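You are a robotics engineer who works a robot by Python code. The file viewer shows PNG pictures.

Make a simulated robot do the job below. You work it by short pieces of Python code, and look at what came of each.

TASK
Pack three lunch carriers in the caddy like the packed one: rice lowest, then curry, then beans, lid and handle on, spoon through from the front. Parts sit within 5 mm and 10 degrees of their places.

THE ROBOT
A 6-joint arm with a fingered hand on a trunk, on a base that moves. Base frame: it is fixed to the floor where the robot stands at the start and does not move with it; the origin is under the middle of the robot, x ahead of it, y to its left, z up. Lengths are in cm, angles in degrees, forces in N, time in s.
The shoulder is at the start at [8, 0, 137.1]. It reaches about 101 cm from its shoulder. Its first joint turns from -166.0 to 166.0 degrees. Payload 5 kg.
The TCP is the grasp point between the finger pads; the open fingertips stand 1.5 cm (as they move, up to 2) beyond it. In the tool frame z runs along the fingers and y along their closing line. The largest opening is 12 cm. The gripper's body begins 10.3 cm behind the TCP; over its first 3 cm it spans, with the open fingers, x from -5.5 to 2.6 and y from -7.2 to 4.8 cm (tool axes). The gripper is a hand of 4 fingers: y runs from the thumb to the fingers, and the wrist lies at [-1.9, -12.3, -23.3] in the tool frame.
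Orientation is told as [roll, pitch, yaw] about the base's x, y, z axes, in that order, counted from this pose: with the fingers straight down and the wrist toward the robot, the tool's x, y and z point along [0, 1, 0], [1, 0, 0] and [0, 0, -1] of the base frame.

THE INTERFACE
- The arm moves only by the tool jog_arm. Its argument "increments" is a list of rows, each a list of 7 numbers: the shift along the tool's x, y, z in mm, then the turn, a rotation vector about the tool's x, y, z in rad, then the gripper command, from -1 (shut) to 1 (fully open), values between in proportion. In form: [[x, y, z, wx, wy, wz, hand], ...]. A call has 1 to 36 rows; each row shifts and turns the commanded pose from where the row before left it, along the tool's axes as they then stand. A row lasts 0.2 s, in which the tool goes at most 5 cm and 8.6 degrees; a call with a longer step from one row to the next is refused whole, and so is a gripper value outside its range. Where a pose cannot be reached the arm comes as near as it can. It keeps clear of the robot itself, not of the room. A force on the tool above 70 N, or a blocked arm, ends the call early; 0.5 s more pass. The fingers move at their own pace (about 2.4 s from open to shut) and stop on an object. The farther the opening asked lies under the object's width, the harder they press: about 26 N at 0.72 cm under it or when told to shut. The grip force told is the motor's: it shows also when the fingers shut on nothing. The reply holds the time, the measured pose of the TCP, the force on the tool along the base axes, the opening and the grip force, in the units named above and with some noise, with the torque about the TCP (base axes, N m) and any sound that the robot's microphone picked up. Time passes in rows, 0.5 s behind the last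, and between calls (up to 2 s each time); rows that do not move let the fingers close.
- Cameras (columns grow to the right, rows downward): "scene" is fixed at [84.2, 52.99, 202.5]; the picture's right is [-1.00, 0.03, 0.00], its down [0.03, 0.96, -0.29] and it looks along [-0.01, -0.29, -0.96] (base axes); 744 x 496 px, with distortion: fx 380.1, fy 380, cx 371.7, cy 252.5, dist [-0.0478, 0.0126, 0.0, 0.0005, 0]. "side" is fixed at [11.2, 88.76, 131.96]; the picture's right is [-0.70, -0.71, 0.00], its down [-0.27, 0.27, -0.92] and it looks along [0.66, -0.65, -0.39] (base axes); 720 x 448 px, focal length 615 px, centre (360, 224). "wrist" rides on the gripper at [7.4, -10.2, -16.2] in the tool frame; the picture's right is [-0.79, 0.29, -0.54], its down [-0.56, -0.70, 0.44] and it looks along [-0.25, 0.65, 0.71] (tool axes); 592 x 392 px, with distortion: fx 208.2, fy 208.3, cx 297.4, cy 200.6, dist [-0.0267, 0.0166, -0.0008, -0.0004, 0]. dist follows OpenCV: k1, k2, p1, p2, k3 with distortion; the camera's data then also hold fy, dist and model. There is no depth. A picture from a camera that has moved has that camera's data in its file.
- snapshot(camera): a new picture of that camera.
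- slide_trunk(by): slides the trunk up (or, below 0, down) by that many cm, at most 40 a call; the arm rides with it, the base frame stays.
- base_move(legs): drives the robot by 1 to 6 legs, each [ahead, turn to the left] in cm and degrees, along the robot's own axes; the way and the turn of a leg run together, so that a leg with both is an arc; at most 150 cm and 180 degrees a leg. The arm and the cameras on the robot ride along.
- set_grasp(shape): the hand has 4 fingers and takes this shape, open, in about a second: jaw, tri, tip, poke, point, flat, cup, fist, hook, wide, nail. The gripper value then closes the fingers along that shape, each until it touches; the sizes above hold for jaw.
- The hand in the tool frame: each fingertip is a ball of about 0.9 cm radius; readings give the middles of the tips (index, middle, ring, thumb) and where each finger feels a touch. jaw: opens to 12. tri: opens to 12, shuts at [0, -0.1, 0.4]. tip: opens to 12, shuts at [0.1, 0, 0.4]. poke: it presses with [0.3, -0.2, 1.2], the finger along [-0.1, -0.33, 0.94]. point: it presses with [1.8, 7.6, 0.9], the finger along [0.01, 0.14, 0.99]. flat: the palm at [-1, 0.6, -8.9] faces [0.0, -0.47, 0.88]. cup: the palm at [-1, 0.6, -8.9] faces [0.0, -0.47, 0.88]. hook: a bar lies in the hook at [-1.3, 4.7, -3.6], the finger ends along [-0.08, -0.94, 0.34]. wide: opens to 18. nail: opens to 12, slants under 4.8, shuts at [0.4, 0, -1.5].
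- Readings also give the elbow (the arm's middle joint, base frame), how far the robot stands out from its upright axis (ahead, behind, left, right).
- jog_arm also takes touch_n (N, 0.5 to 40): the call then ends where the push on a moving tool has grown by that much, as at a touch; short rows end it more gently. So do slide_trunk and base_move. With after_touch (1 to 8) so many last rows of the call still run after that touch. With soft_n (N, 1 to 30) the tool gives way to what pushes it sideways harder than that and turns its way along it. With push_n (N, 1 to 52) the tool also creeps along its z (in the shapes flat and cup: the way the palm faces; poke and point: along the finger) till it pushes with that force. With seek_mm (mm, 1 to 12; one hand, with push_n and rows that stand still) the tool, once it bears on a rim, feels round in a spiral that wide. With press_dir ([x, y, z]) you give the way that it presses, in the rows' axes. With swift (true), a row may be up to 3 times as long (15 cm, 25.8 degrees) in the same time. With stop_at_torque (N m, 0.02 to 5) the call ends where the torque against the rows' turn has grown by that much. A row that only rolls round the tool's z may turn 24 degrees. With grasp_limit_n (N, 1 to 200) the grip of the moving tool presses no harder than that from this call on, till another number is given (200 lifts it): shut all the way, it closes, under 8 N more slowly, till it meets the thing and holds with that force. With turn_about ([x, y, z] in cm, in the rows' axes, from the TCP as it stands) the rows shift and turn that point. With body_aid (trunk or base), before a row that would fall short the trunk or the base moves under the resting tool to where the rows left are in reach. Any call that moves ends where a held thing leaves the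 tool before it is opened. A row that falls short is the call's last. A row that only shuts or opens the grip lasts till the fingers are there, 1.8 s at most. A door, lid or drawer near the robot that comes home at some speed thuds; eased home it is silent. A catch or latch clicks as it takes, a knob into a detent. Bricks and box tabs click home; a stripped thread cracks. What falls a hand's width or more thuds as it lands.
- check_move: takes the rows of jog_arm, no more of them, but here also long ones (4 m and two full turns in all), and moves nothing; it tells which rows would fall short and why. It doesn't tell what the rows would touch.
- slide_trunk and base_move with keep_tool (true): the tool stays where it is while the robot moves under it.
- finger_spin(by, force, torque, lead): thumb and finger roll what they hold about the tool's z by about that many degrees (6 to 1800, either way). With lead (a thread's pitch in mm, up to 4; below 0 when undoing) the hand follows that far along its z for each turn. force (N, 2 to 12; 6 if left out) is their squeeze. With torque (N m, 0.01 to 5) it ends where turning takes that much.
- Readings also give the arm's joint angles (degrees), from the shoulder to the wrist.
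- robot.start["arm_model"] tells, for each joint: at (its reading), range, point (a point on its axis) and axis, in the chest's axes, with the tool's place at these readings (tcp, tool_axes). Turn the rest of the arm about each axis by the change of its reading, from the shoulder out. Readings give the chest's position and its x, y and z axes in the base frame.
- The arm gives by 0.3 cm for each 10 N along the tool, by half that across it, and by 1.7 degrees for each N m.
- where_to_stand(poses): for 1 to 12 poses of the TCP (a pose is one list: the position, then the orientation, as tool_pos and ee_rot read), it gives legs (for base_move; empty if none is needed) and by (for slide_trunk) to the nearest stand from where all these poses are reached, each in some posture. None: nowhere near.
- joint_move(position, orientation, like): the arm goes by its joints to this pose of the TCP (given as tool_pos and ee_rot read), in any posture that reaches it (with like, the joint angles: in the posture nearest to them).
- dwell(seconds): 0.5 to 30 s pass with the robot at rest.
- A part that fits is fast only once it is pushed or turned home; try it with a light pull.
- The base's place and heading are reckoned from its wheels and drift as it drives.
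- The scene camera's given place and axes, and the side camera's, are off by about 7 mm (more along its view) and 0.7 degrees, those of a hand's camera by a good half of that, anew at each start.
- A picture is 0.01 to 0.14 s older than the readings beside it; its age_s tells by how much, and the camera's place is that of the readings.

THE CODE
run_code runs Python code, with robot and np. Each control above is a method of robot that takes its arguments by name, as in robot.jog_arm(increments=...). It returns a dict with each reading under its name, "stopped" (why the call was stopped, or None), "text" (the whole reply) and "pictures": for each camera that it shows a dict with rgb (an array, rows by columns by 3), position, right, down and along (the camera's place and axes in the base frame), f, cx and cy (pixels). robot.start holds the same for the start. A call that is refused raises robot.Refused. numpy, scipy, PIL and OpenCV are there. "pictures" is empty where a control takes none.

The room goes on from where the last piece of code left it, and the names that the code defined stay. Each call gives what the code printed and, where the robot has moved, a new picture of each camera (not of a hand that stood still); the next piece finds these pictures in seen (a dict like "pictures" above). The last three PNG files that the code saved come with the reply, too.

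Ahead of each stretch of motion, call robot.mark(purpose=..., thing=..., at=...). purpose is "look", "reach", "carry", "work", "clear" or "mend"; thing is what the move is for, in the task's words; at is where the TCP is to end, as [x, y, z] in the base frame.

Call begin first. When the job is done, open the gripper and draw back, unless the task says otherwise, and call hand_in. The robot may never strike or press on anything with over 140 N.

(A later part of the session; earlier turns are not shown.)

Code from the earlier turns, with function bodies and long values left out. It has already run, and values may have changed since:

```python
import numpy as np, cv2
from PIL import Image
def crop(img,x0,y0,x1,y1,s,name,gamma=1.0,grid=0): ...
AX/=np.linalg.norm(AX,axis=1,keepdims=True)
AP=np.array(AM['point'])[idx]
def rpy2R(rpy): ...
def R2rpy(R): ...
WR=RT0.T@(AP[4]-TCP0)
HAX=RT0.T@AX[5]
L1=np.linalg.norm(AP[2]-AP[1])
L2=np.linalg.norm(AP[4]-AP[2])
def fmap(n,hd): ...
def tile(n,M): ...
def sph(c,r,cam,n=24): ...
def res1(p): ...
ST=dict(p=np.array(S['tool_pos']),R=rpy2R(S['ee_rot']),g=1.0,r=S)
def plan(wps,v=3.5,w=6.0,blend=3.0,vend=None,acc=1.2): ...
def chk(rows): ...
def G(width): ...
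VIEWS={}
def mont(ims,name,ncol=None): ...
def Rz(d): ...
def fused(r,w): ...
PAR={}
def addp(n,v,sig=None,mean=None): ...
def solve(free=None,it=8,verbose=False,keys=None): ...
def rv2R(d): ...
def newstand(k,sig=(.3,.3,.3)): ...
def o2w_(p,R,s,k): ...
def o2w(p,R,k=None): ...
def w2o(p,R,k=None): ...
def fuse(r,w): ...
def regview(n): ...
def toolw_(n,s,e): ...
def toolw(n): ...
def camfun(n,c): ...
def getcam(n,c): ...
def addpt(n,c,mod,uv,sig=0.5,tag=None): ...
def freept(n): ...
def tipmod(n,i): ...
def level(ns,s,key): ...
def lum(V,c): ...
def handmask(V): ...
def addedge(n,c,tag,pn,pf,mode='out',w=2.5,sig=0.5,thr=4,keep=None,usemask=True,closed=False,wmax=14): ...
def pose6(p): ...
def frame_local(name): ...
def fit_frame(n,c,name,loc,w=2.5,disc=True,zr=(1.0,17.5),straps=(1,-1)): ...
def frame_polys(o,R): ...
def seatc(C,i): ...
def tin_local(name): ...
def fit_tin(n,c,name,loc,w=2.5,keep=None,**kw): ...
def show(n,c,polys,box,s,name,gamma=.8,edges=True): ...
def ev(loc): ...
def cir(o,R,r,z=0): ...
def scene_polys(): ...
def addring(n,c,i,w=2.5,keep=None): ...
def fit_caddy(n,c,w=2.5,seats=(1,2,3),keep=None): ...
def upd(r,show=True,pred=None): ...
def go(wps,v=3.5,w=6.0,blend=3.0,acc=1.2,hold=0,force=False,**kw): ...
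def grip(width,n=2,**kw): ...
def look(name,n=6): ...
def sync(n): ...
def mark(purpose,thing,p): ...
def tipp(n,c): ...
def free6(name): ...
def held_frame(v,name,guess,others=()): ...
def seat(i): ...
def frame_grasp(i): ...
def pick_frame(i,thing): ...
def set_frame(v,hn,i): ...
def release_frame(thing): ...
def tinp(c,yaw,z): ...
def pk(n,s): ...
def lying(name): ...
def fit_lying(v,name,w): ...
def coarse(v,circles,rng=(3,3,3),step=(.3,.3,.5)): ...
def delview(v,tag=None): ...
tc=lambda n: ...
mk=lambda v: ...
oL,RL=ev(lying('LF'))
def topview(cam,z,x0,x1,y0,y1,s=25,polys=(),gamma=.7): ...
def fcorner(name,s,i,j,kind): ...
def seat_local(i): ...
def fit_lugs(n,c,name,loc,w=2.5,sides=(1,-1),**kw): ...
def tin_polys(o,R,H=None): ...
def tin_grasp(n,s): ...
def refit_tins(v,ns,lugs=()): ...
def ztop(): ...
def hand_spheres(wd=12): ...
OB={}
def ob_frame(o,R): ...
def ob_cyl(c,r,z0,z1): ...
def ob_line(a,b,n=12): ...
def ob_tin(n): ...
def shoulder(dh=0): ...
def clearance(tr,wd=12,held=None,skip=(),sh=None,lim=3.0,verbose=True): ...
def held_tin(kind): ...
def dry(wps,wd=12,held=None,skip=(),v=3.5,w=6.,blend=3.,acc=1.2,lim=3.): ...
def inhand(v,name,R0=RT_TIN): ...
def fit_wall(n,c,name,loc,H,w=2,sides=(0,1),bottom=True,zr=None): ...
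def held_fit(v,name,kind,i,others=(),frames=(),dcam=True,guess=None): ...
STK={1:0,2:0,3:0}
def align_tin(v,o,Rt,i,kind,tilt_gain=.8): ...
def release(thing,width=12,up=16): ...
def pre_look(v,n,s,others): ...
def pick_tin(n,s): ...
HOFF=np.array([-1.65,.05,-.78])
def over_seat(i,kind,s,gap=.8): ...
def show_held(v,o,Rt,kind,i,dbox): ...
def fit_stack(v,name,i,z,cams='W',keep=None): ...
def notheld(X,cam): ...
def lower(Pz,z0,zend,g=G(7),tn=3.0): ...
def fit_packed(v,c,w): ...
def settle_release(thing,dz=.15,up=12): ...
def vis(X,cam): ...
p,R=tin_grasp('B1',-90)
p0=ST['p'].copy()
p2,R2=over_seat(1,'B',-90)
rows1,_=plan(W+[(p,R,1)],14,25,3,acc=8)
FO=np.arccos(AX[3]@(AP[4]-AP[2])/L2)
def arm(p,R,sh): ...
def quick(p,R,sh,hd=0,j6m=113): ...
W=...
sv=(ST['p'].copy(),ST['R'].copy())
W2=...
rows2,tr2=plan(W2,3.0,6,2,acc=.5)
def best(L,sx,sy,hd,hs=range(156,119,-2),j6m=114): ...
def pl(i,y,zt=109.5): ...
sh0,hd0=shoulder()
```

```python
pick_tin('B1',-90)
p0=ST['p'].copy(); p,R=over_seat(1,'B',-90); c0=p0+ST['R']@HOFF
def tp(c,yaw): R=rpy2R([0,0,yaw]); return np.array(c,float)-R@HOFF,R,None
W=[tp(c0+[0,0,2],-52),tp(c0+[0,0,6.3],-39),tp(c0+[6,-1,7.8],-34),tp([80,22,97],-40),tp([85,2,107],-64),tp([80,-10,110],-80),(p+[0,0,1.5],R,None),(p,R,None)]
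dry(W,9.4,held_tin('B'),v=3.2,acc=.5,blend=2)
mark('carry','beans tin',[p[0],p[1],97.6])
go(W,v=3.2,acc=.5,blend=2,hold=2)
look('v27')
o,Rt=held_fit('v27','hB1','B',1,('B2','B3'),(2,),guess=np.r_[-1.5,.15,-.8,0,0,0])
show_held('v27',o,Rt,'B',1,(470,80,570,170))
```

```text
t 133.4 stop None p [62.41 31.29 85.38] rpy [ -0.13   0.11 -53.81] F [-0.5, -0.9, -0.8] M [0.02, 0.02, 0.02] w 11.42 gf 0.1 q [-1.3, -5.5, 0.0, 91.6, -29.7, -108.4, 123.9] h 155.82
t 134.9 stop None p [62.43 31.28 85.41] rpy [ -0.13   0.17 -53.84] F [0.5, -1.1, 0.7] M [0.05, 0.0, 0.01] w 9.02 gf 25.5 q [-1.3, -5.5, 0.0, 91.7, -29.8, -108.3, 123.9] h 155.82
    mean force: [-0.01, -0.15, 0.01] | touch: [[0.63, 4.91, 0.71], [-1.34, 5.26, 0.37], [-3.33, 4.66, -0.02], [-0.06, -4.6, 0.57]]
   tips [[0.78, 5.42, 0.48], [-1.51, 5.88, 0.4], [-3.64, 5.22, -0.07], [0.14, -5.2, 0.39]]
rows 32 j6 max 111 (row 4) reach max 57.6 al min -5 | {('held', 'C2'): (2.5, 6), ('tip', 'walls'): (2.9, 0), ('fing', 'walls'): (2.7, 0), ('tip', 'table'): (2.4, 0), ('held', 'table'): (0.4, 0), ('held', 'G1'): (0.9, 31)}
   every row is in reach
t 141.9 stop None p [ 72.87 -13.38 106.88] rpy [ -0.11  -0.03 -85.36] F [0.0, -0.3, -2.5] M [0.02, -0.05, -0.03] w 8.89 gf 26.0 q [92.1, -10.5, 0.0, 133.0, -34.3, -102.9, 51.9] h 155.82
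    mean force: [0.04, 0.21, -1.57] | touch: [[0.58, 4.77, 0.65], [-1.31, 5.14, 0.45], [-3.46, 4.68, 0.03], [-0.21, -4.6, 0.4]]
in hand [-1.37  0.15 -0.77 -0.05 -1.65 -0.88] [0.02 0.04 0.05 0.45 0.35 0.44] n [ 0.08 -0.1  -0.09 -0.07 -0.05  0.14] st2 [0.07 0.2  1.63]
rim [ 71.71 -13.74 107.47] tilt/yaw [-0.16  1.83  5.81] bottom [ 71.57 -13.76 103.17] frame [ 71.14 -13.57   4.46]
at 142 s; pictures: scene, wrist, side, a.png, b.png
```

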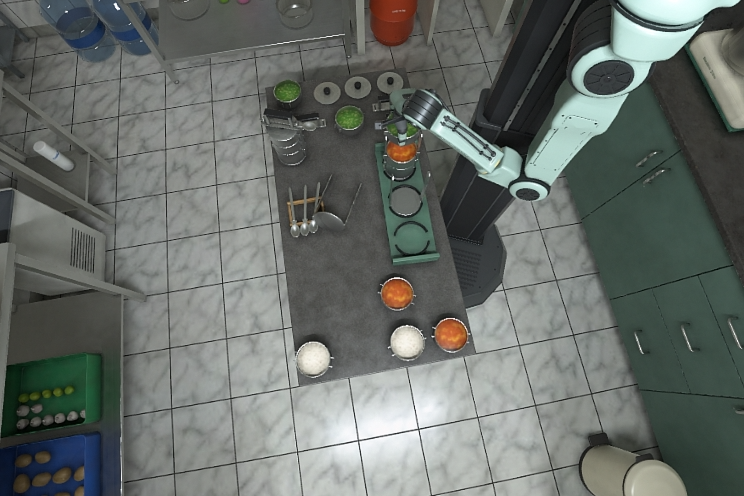

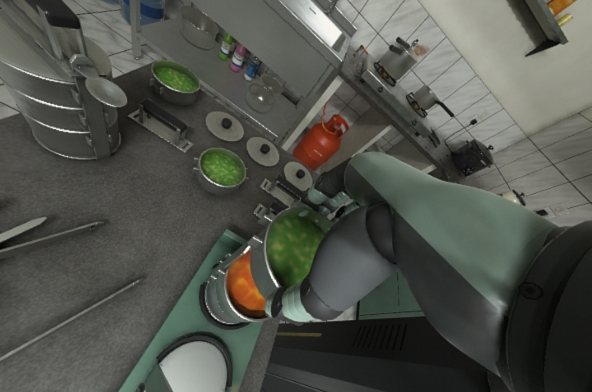

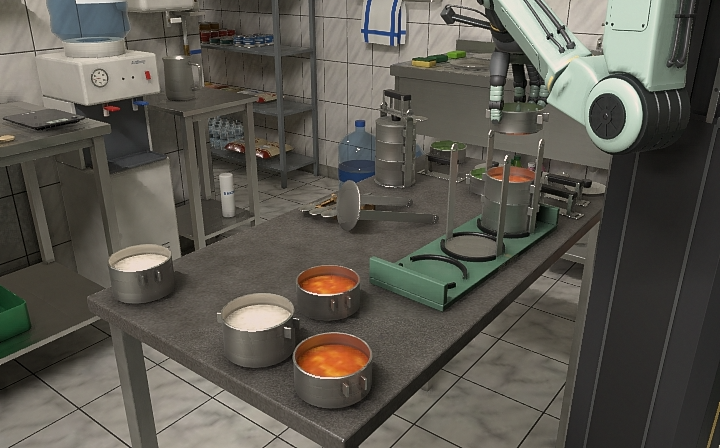

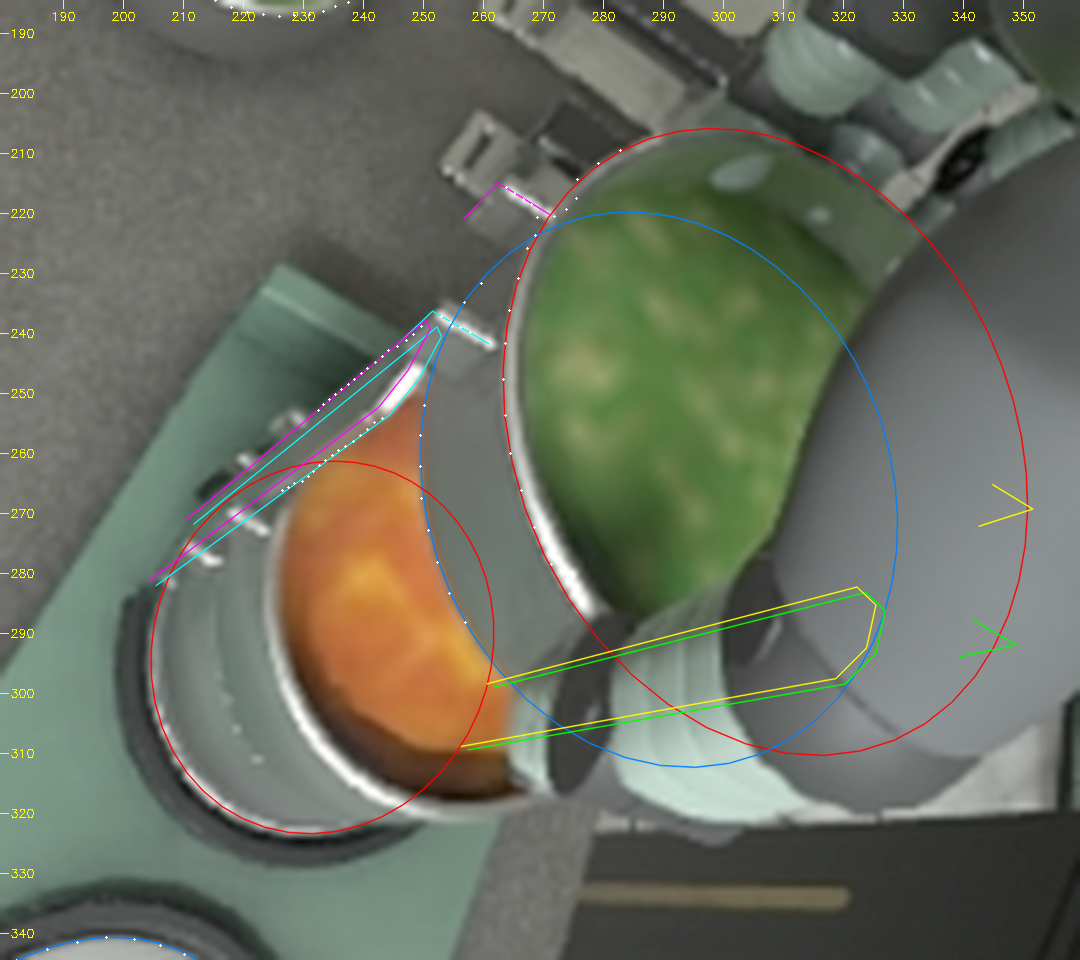

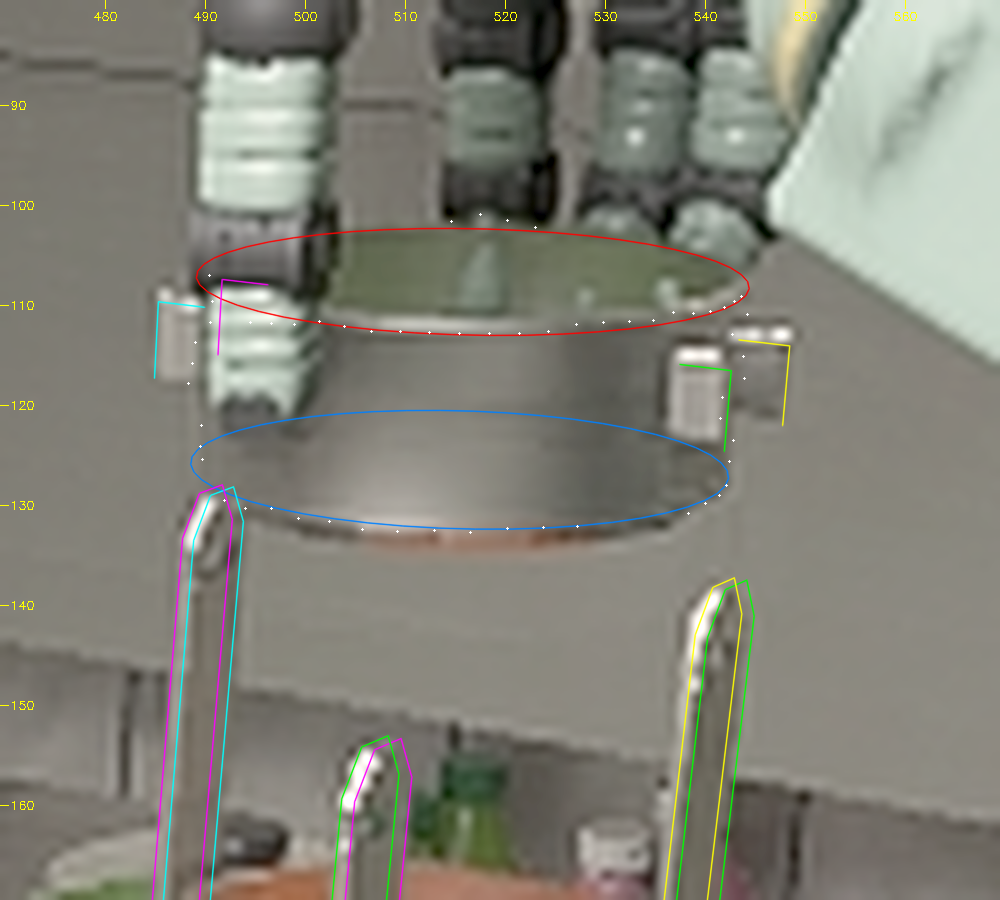

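```python
Pz=align_tin('v27',o,Rt,1,'B',.9)
z=lower(Pz,o[2],97.8)
look('v28')
mont([crop(VIEWS['v28']['D'].img,460,115,570,235,7,None,.7),crop(VIEWS['v28']['W'].img,200,150,370,330,5,None,.7)],'a.png',2)
```

```text
t 146.8 stop stopped in row 19: the force on the tool changed by as much as was asked; the commanded pose now lies on the row's line, as far along as the tool got p [ 72.48 -13.16  97.85] rpy [  1.37   0.22 -86.59] F [-0.5, 0.2, 0.3] M [-0.05, -0.02, 0.04] w 8.85 gf 26.3 q [92.3, -16.0, 0.0, 121.8, -33.0, -88.6, 63.2] h 155.82
    touch: [[0.65, 4.83, 0.73], [-1.22, 5.16, 0.46], [-3.42, 4.62, -0.01], [-0.1, -4.6, 0.32]] | stopped in row 19: the force on the tool changed by as much as was asked; the commanded pose now lies on the row's line, as far along as the tool got
rim z 98.58465048610398
at 147 s; pictures: scene, wrist, side, a.png
```

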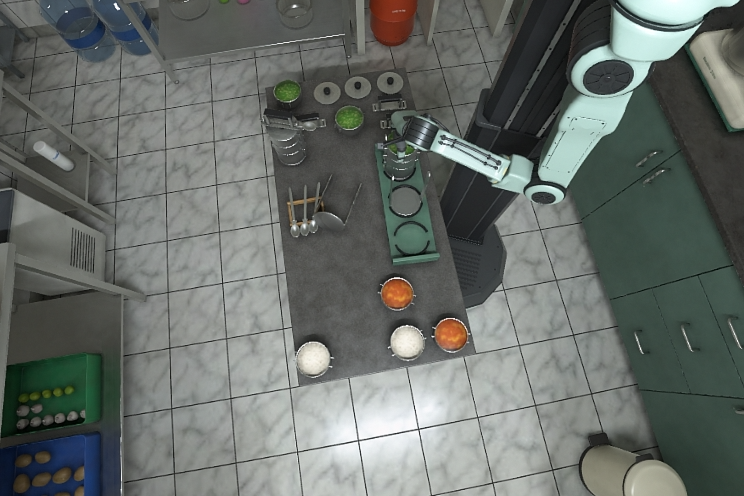

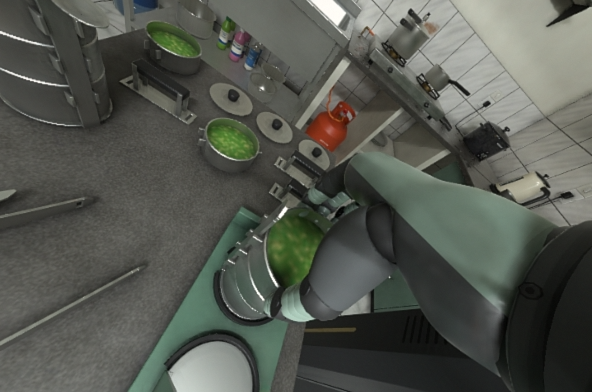

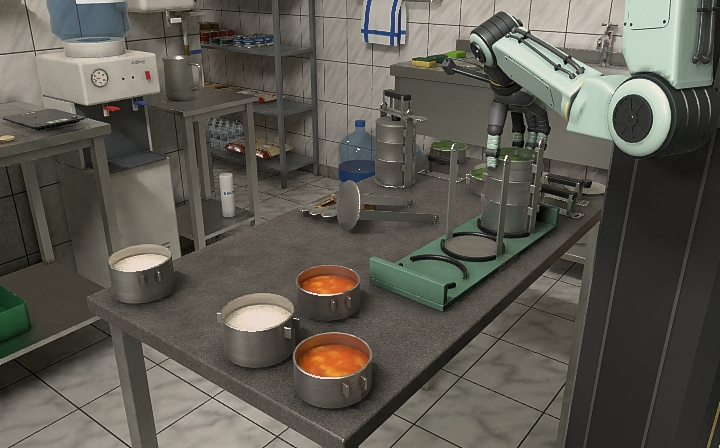

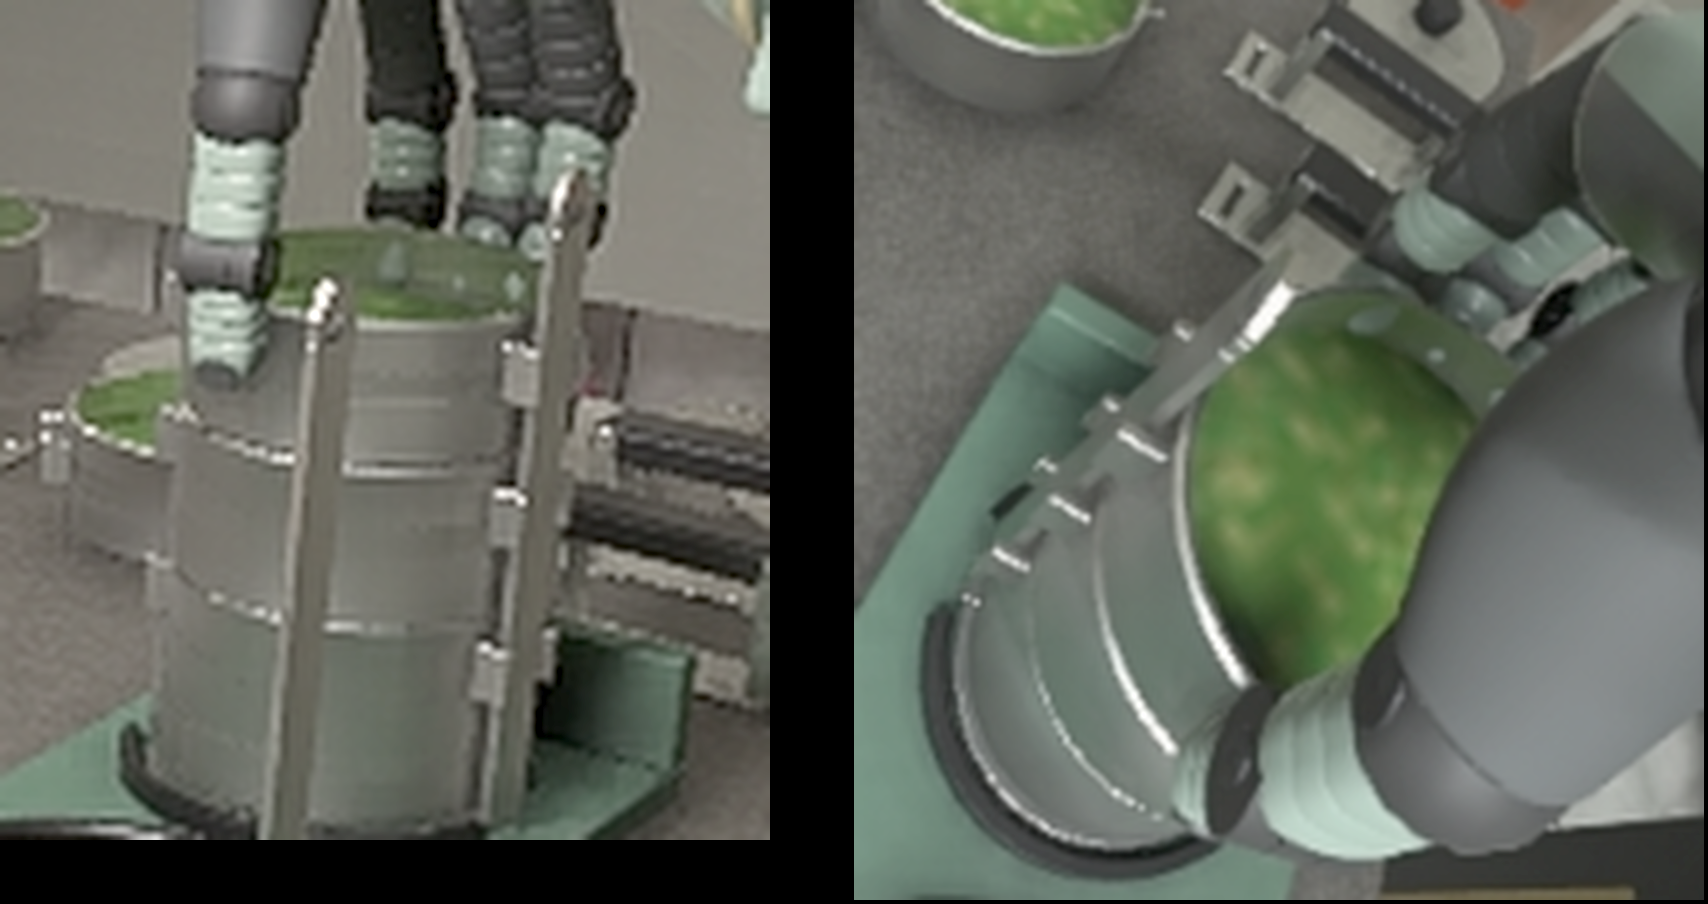

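```python
ok=release('beans tin',12,9); assert ok
look('v29'); fit_stack('v29','sB1',1,98.45,'WD',vis); print(PAR['sB1'][2]-PAR['sC1'][2])
OB['S1']=ob_cyl(PAR['G1'][:2],5.07,84,98.5); STK[1]=15.4
# regrasp pose for the fallen frame, with tips at jaw-like places
def lf_grasp(s0,tau,c,tipz=.45,o=None,Rf=None):
    o=oL if o is None else o; Rf=RL if Rf is None else Rf
    R0=np.array([-Rf[:,2],Rf[:,0],-Rf[:,1]]).T
    R=R0@rv2R([0,tau,0]); return o+Rf@[0,c,s0]-R@[0,0,tipz],R
p,R=lf_grasp(9.5,3,.3); print(p,R,np.linalg.det(R),R2rpy(R))
for t in [(.8,6.9,.45),(-1.4,6.9,.45),(-3.6,6.9,0),(0,-6.9,.3)]: X=p+R@t; print(X,RL.T@(X-oL))
p0=ST['p'].copy()
W=[(p0+[0,0,5],None,1),(p0+[0,0,9.5],None,1),([86,-5,107],-50,1),(p+[0,0,13],R,1)]
dry(W+[(p,R,1)],13,lim=3)
# upright pose in seat 3
Tp,TR=RL.T@(p-oL),RL.T@R
Rf3=Rz(5.03); pp,RR=np.r_[seat(3)[:2],83.1]+Rf3@Tp,Rf3@TR; print(pp,RR)
clearance([(pp+[0,0,dz],RR) for dz in (0,2,4,8)],11,lim=5)
crop(VIEWS['v27']['W'].img,0,190,160,380,6,'a.png',.7,10)
_=mont([topview(getcam('v27','S'),84,82,112,-14,16,24,frame_polys(oL,RL))],'b.png')
```

```text
t 148.6 stop None p [ 72.45 -13.14  97.85] rpy [  1.34   0.3  -86.62] F [0.4, 0.1, 0.1] M [0.02, -0.01, 0.01] w 11.99 gf 0.0 q [92.4, -16.0, 0.0, 121.8, -32.8, -88.8, 63.1] h 155.82
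    mean force: [-0.01, -0.01, -0.13]
   tips [[0.82, 6.85, 0.36], [-1.47, 6.96, 0.51], [-3.61, 6.99, 0.08], [-0.08, -7.04, 0.24]]
   free True
sB1 [ 71.02 -13.39  98.44] [0.02 0.04 0.04] frame [ 71.14 -13.57   4.46]
3.9527198749639183
[92.66 -0.86 85.61] [[ 0.3   0.95  0.1 ]
 [ 0.91 -0.31  0.27]
 [ 0.28  0.01 -0.96]] 1.0000000000000004 [ 16.46  -0.4  -18.32]
[99.49 -2.18 85.46] [6.9  0.34 8.7 ]
[98.83 -4.19 84.83] [ 6.9   0.23 10.9 ]
[98.13 -6.31 84.64] [ 6.9   0.56 13.12]
[86.14  1.39 85.28] [-6.9   0.45  9.51]
rows 22 j6 max 102 (row 4) reach max 60.5 al min -10 | {('tip', 'S1'): (1.2, 0), ('fing', 'S1'): (1.4, 0), ('thumb', 'S1'): (1.9, 0), ('tip', 'LF'): (1.1, 20), ('fing', 'LF'): (1.0, 21), ('thumb', 'LF'): (1.1, 21), ('tip', 'spoons'): (-0.1, 21), ('fing', 'spoons'): (1.2, 21), ('wrist', 'G1'): (2.3, 21), ('fore', 'G2'): (2.0, 21), ('tip', 'table'): (1.8, 21)}
   every row is in reach
[68.82 14.11 92.62] [[-0.    1.    0.09]
 [ 0.05  0.09 -0.99]
 [-1.    0.   -0.05]]
rows 4 j6 max 117 (row 3) reach max 67.2 al min -3 | {('palm', 'C2'): (4.8, 0), ('fing', 'walls'): (3.6, 0), ('thumb', 'walls'): (3.9, 0), ('palm', 'walls'): (4.2, 0), ('cam', 'table'): (1.6, 0)}
at 149 s; pictures: scene, wrist, side, a.png, b.png
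```

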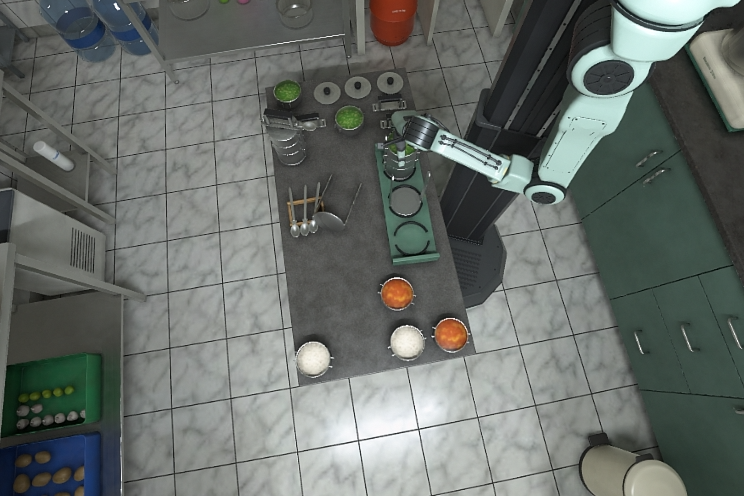

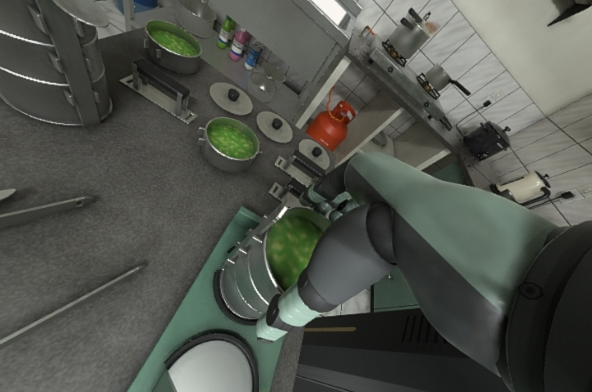

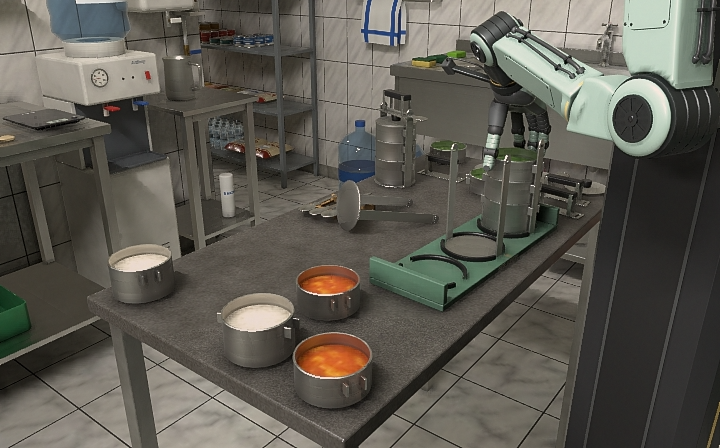

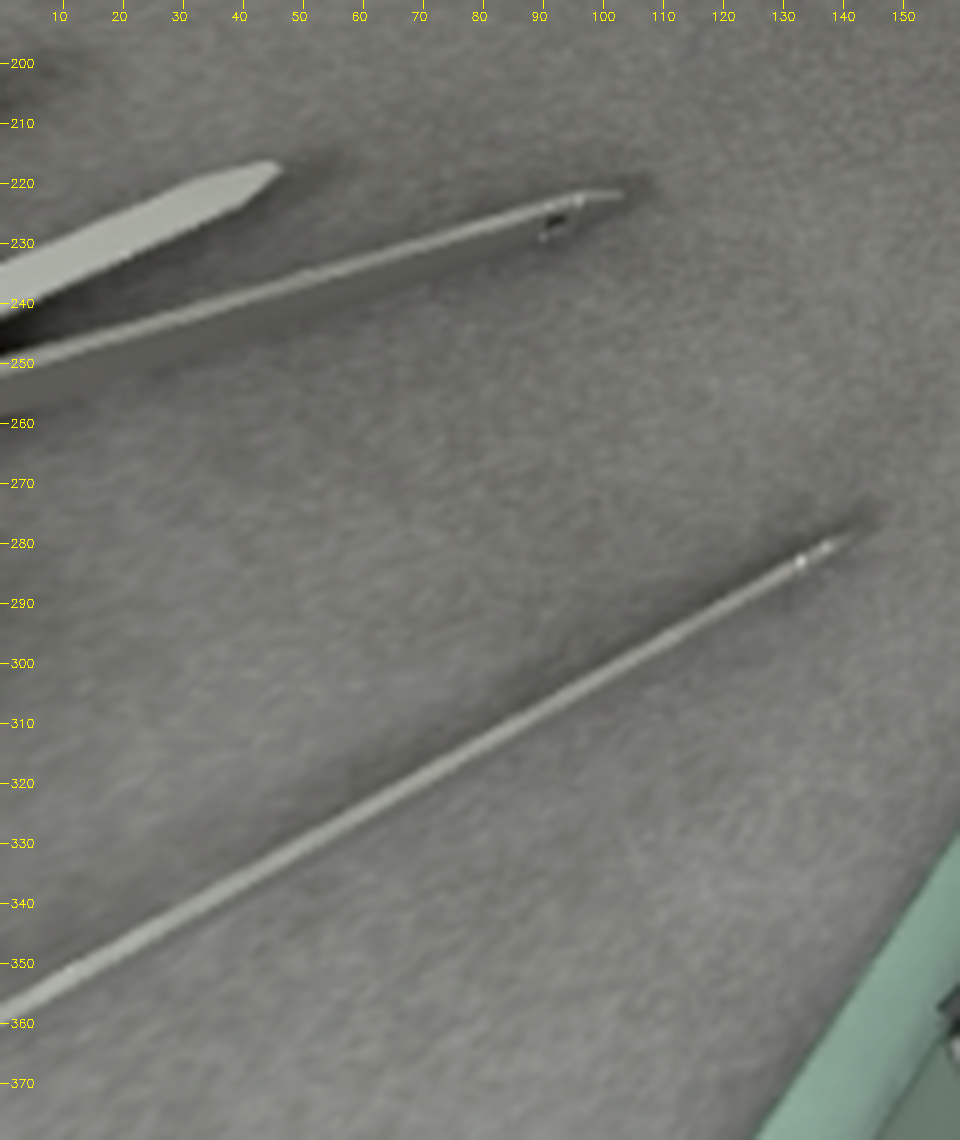

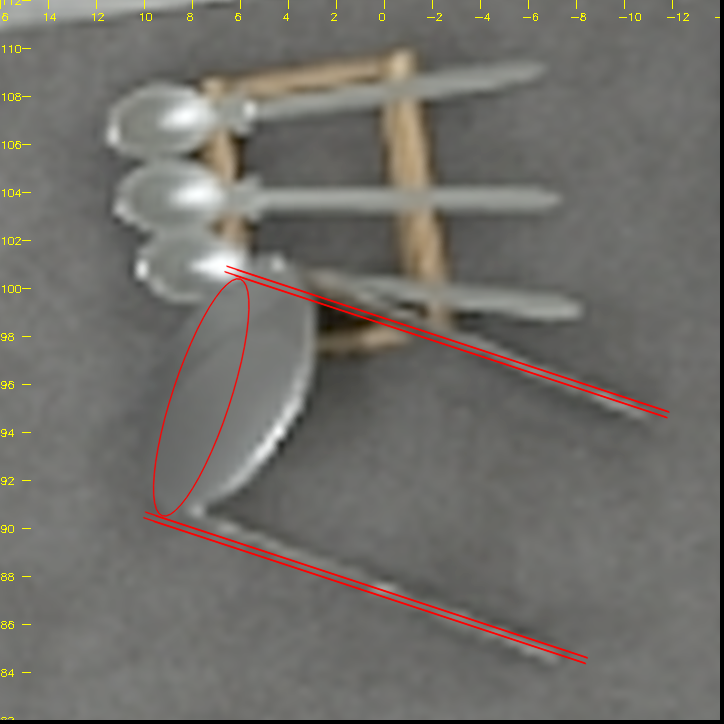

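```python
import inspect
names=[n for n,v in globals().items() if inspect.isfunction(v)]
print(names)
print(ST['p'],R2rpy(ST['R']),ST['g'])
print(ST['r']['text'])
```

```text
['crop', 'avg', 'least_squares', 'tri', 'res', 'map_coordinates', 'gaussian_filter', 'circ', 'overlay', 'rpy2R', 'R2rpy', 'fk', 'ik', 'ikw', 'quick', 'tinpose', 'box', 'rows_between', 'probe', 'Rtilt', 'fmap', 'tile', 'sph', 'res0', 'res1', 'upd', 'plan', 'chk', 'go', 'G', 'look', 'mont', 'Rz', 'fused', 'addp', 'solve', 'rv2R', 'newstand', 'o2w_', 'o2w', 'w2o', 'fuse', 'regview', 'toolw_', 'toolw', 'camfun', 'getcam', 'addpt', 'freept', 'tipmod', 'level', 'f', 'lum', 'handmask', 'addedge', 'pose6', 'frame_local', 'fit_frame', 'frame_polys', 'seatc', 'fit_caddy', 'tin_local', 'fit_tin', 'show', 'ev', 'cir', 'scene_polys', 'addring', 'grip', 'sync', 'mark', 'frame_grasp', 'tipp', 'seat', 'free6', 'held_frame', 'pick_frame', 'set_frame', 'release_frame', 'tinp', 'best', 'pk', 'pl', 'lying', 'fit_lying', 'coarse', 'delview', 'tc', 'mk', 'topview', 'fcorner', 'seat_local', 'fit_lugs', 'tin_polys', 'tin_grasp', 'refit_tins', 'ztop', 'over_seat', 'hand_spheres', 'ob_frame', 'ob_cyl', 'ob_line', 'ob_tin', 'shoulder', 'arm', 'clearance', 'held_tin', 'dry', 'inhand', 'fit_wall', 'held_fit', 'align_tin', 'Pz', 'release', 'pre_look', 'pick_tin', 'show_held', 'fit_stack', 'notheld', 'lower', 'fit_packed', 'settle_release', 'vis', 'tp', 'lf_grasp']
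[ 72.45 -13.14  97.85] [  1.34   0.3  -86.62] 1.0
time: 148.6
tool_pos: [71.98, -14.2, 97.92]
ee_rot: [1.3, 0.3, -88.3]
ft_force: [0.4, 0.1, 0.1]
mean force: [-0.01, -0.01, -0.13]
moment: [0.02, -0.01, 0.01]
gripper_width: 11.99
gripper_force: 0.0
shape: jaw
fingertips: [[0.82, 6.85, 0.36], [-1.47, 6.96, 0.51], [-3.61, 6.99, 0.08], [-0.08, -7.04, 0.24]]
joint angles: [92.4, -16.0, 0.0, 121.8, -32.8, -88.8, 63.1]
elbow: [37.58, 10.12, 115.64]
joints allow a turn about the tool's z of: [40.0, -80.0]
trunk travel left (down, up): [-83.8, 0.2]
robot x, y, heading: [42.35, 0.03, 71.0]
stands out: [29.6, 29.6, 33.8, 37.2]
chest position: [41.96, -0.13, 155.82]
chest axes: [[0.3238, 0.9461, 0.0], [-0.9461, 0.3238, 0.0], [0.0, 0.0, 1.0]]
at 149 s; pictures: none, as the robot has not moved
```

```python
for k in ['scene','side','wrist']:
    im=robot.snapshot(camera=k)['pictures'][k]['rgb']
    Image.fromarray(im).resize((im.shape[1]*2,im.shape[0]*2),Image.LANCZOS).save(f'cur_{k}.png')
```

```text
at 149 s; pictures: cur_scene.png, cur_side.png, cur_wrist.png
```

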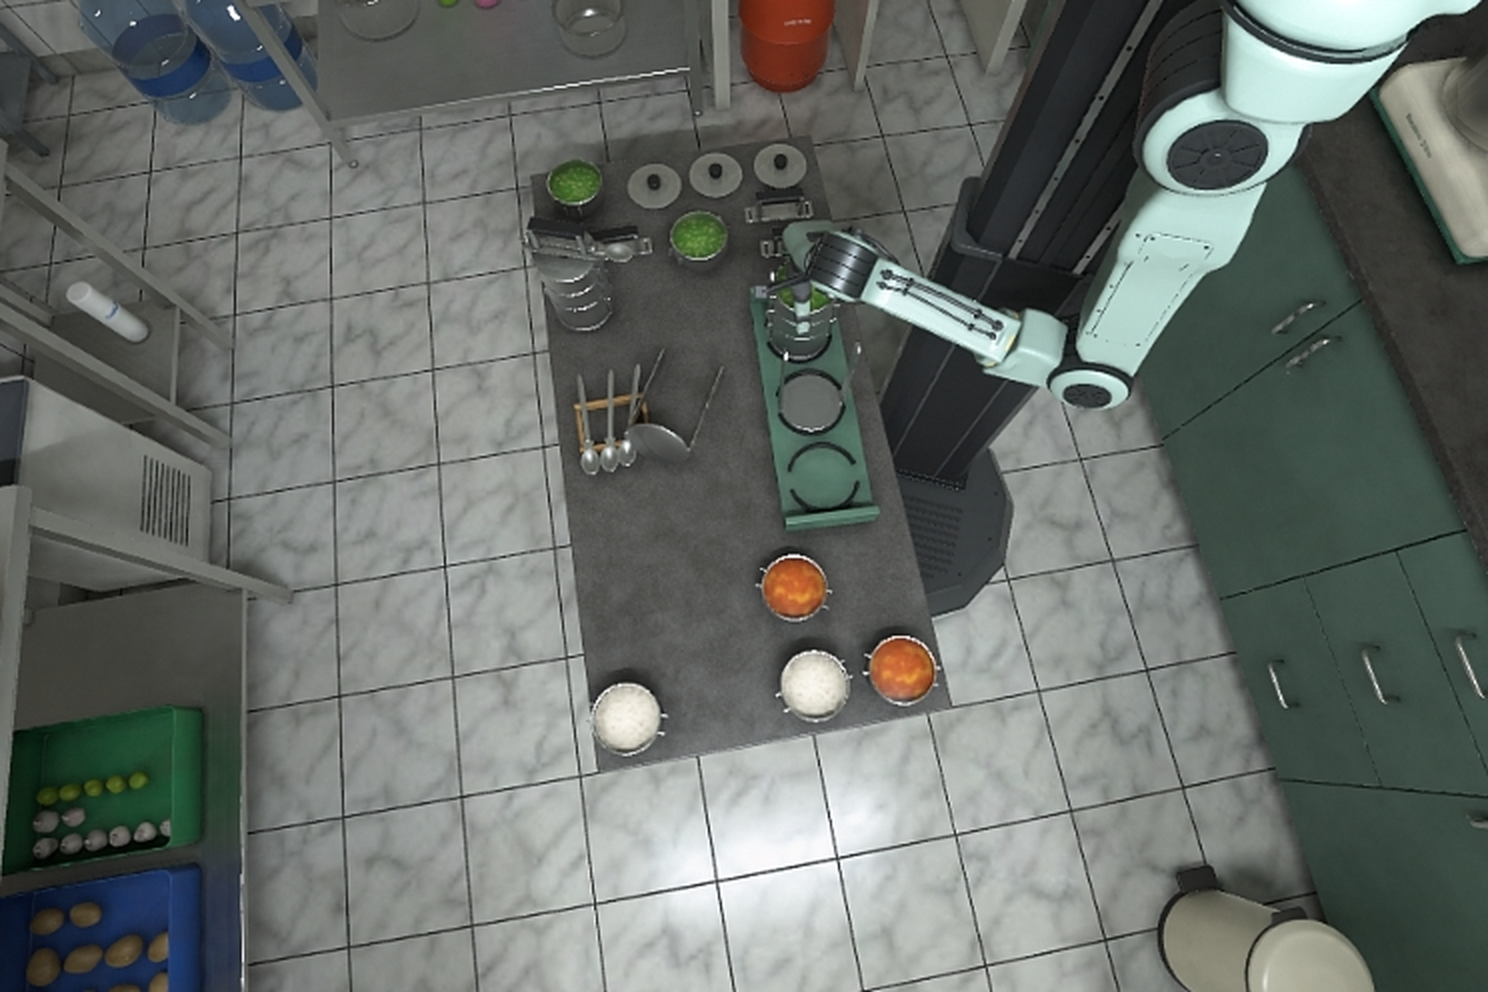

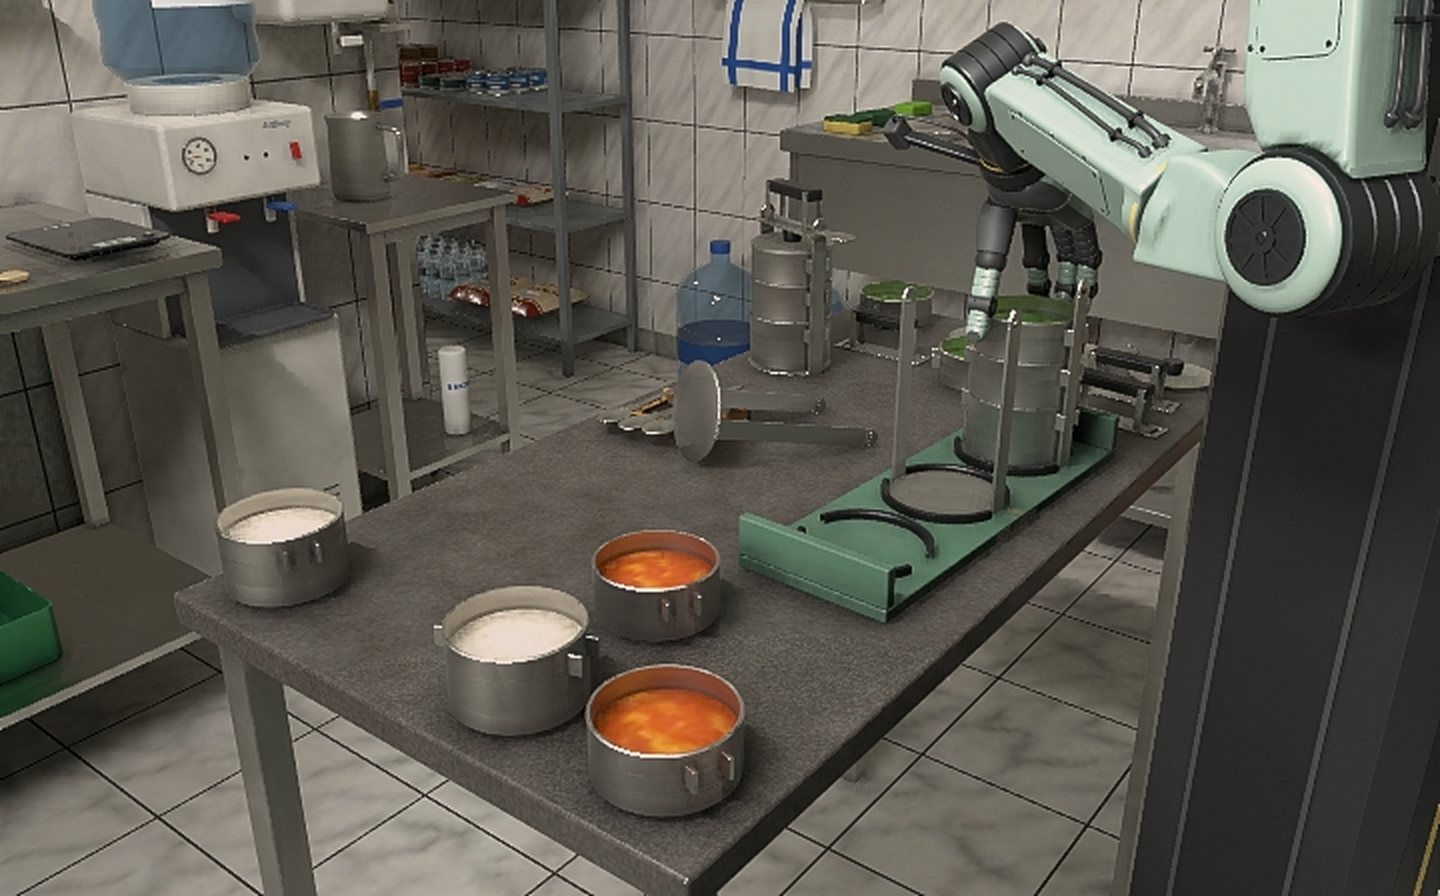

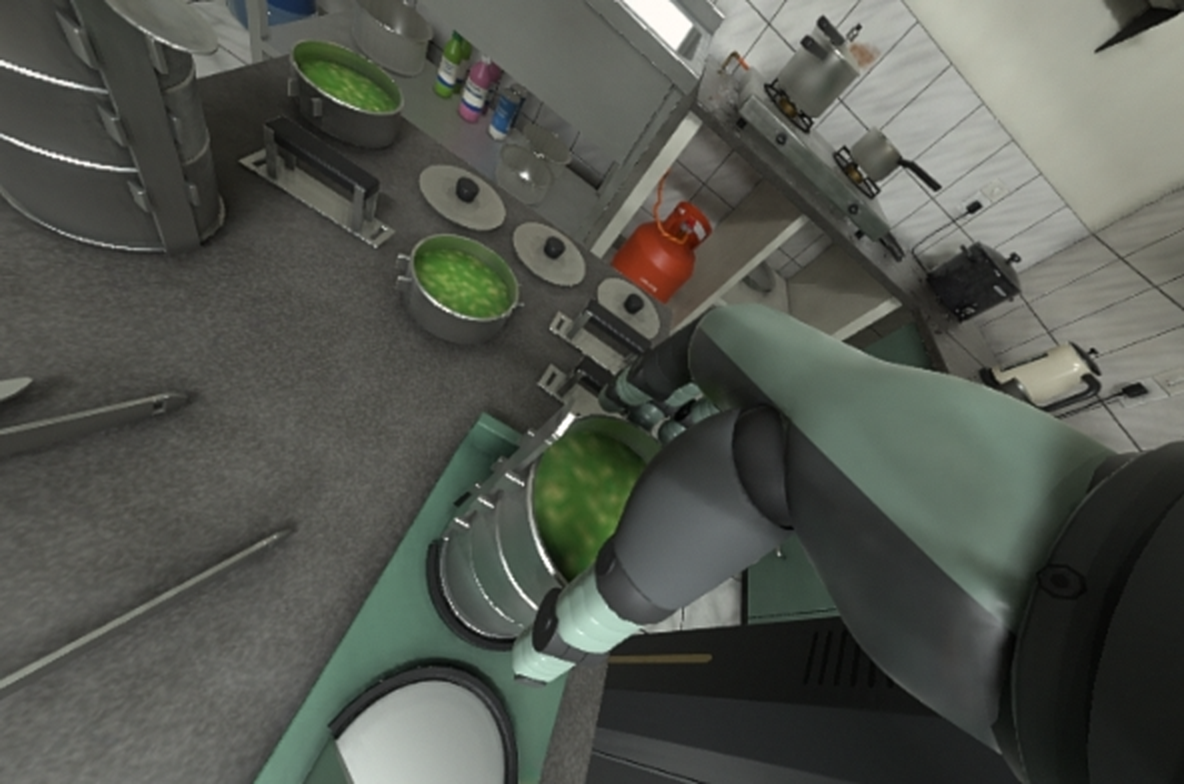

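```python
p,R=lf_grasp(9.5,3,.3); p0=ST['p'].copy(); print(p,R2rpy(R))
W=[(p0+[0,0,5],None,None),(p0+[0,0,9.5],None,None),([86,-5,107],-50,None),(p+[0,0,11],R,None)]
tr=dry(W,12)
```

```text
[92.66 -0.86 85.61] [ 16.46  -0.4  -18.32]
rows 18 j6 max 102 (row 3) reach max 52.0 al min -10 | {('tip', 'S1'): (0.7, 0), ('fing', 'S1'): (1.0, 0), ('thumb', 'S1'): (1.5, 0)}
   every row is in reach
at 149 s; pictures: scene, wrist, side
```

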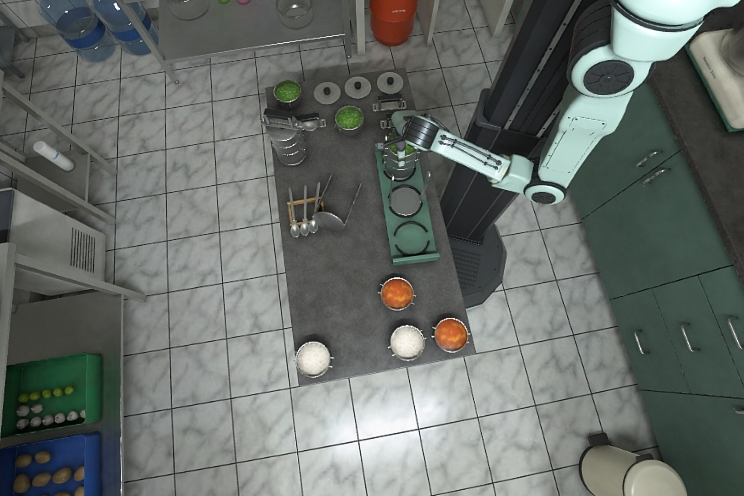

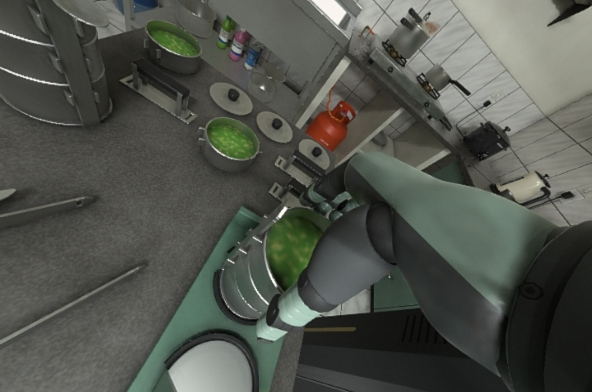

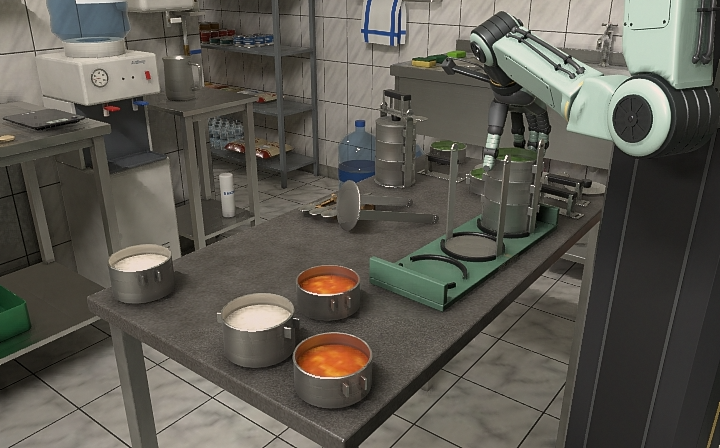

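```python
mark('mend','fallen carrier frame',p)
r=go(W,v=3.2,touch_n=None) if False else go(W,v=3.2)
r=robot.set_grasp(shape='wide'); ST['g']=1; upd(r,pred=(ST['p'],ST['R'])); print(r['fingertips'],r['gripper_width'])
look('v30')
loc=lying('LF'); print(PAR['LF'])
FP=frame_polys(*ev(loc))
show('v30','W',FP,(120,120,440,392),4,'a.png',gamma=.7)
```

```text
t 152.4 stop None p [92.74 -0.86 96.63] rpy [ 16.42  -0.55 -18.44] F [-0.4, -0.2, -0.4] M [0.0, 0.0, 0.03] w 11.99 gf 0.0 q [93.2, -2.7, 0.0, 104.8, 15.8, -64.5, 1.5] h 155.82
t 153.3 stop None p [92.77 -0.87 96.66] rpy [ 16.4   -0.64 -18.57] F [-0.4, -0.7, 0.3] M [-0.03, 0.01, 0.02] w 17.65 gf 0.0 q [93.2, -2.8, 0.0, 104.9, 15.7, -64.4, 1.7] h 155.82
[[0.79, 9.68, -1.73], [-1.47, 9.52, -1.51], [-3.64, 9.65, -2.05], [-0.12, -9.86, -1.84]] 17.65
[95.63  8.2  87.13  1.05  0.53 -0.28]
at 153 s; pictures: scene, wrist, side, a.png
```

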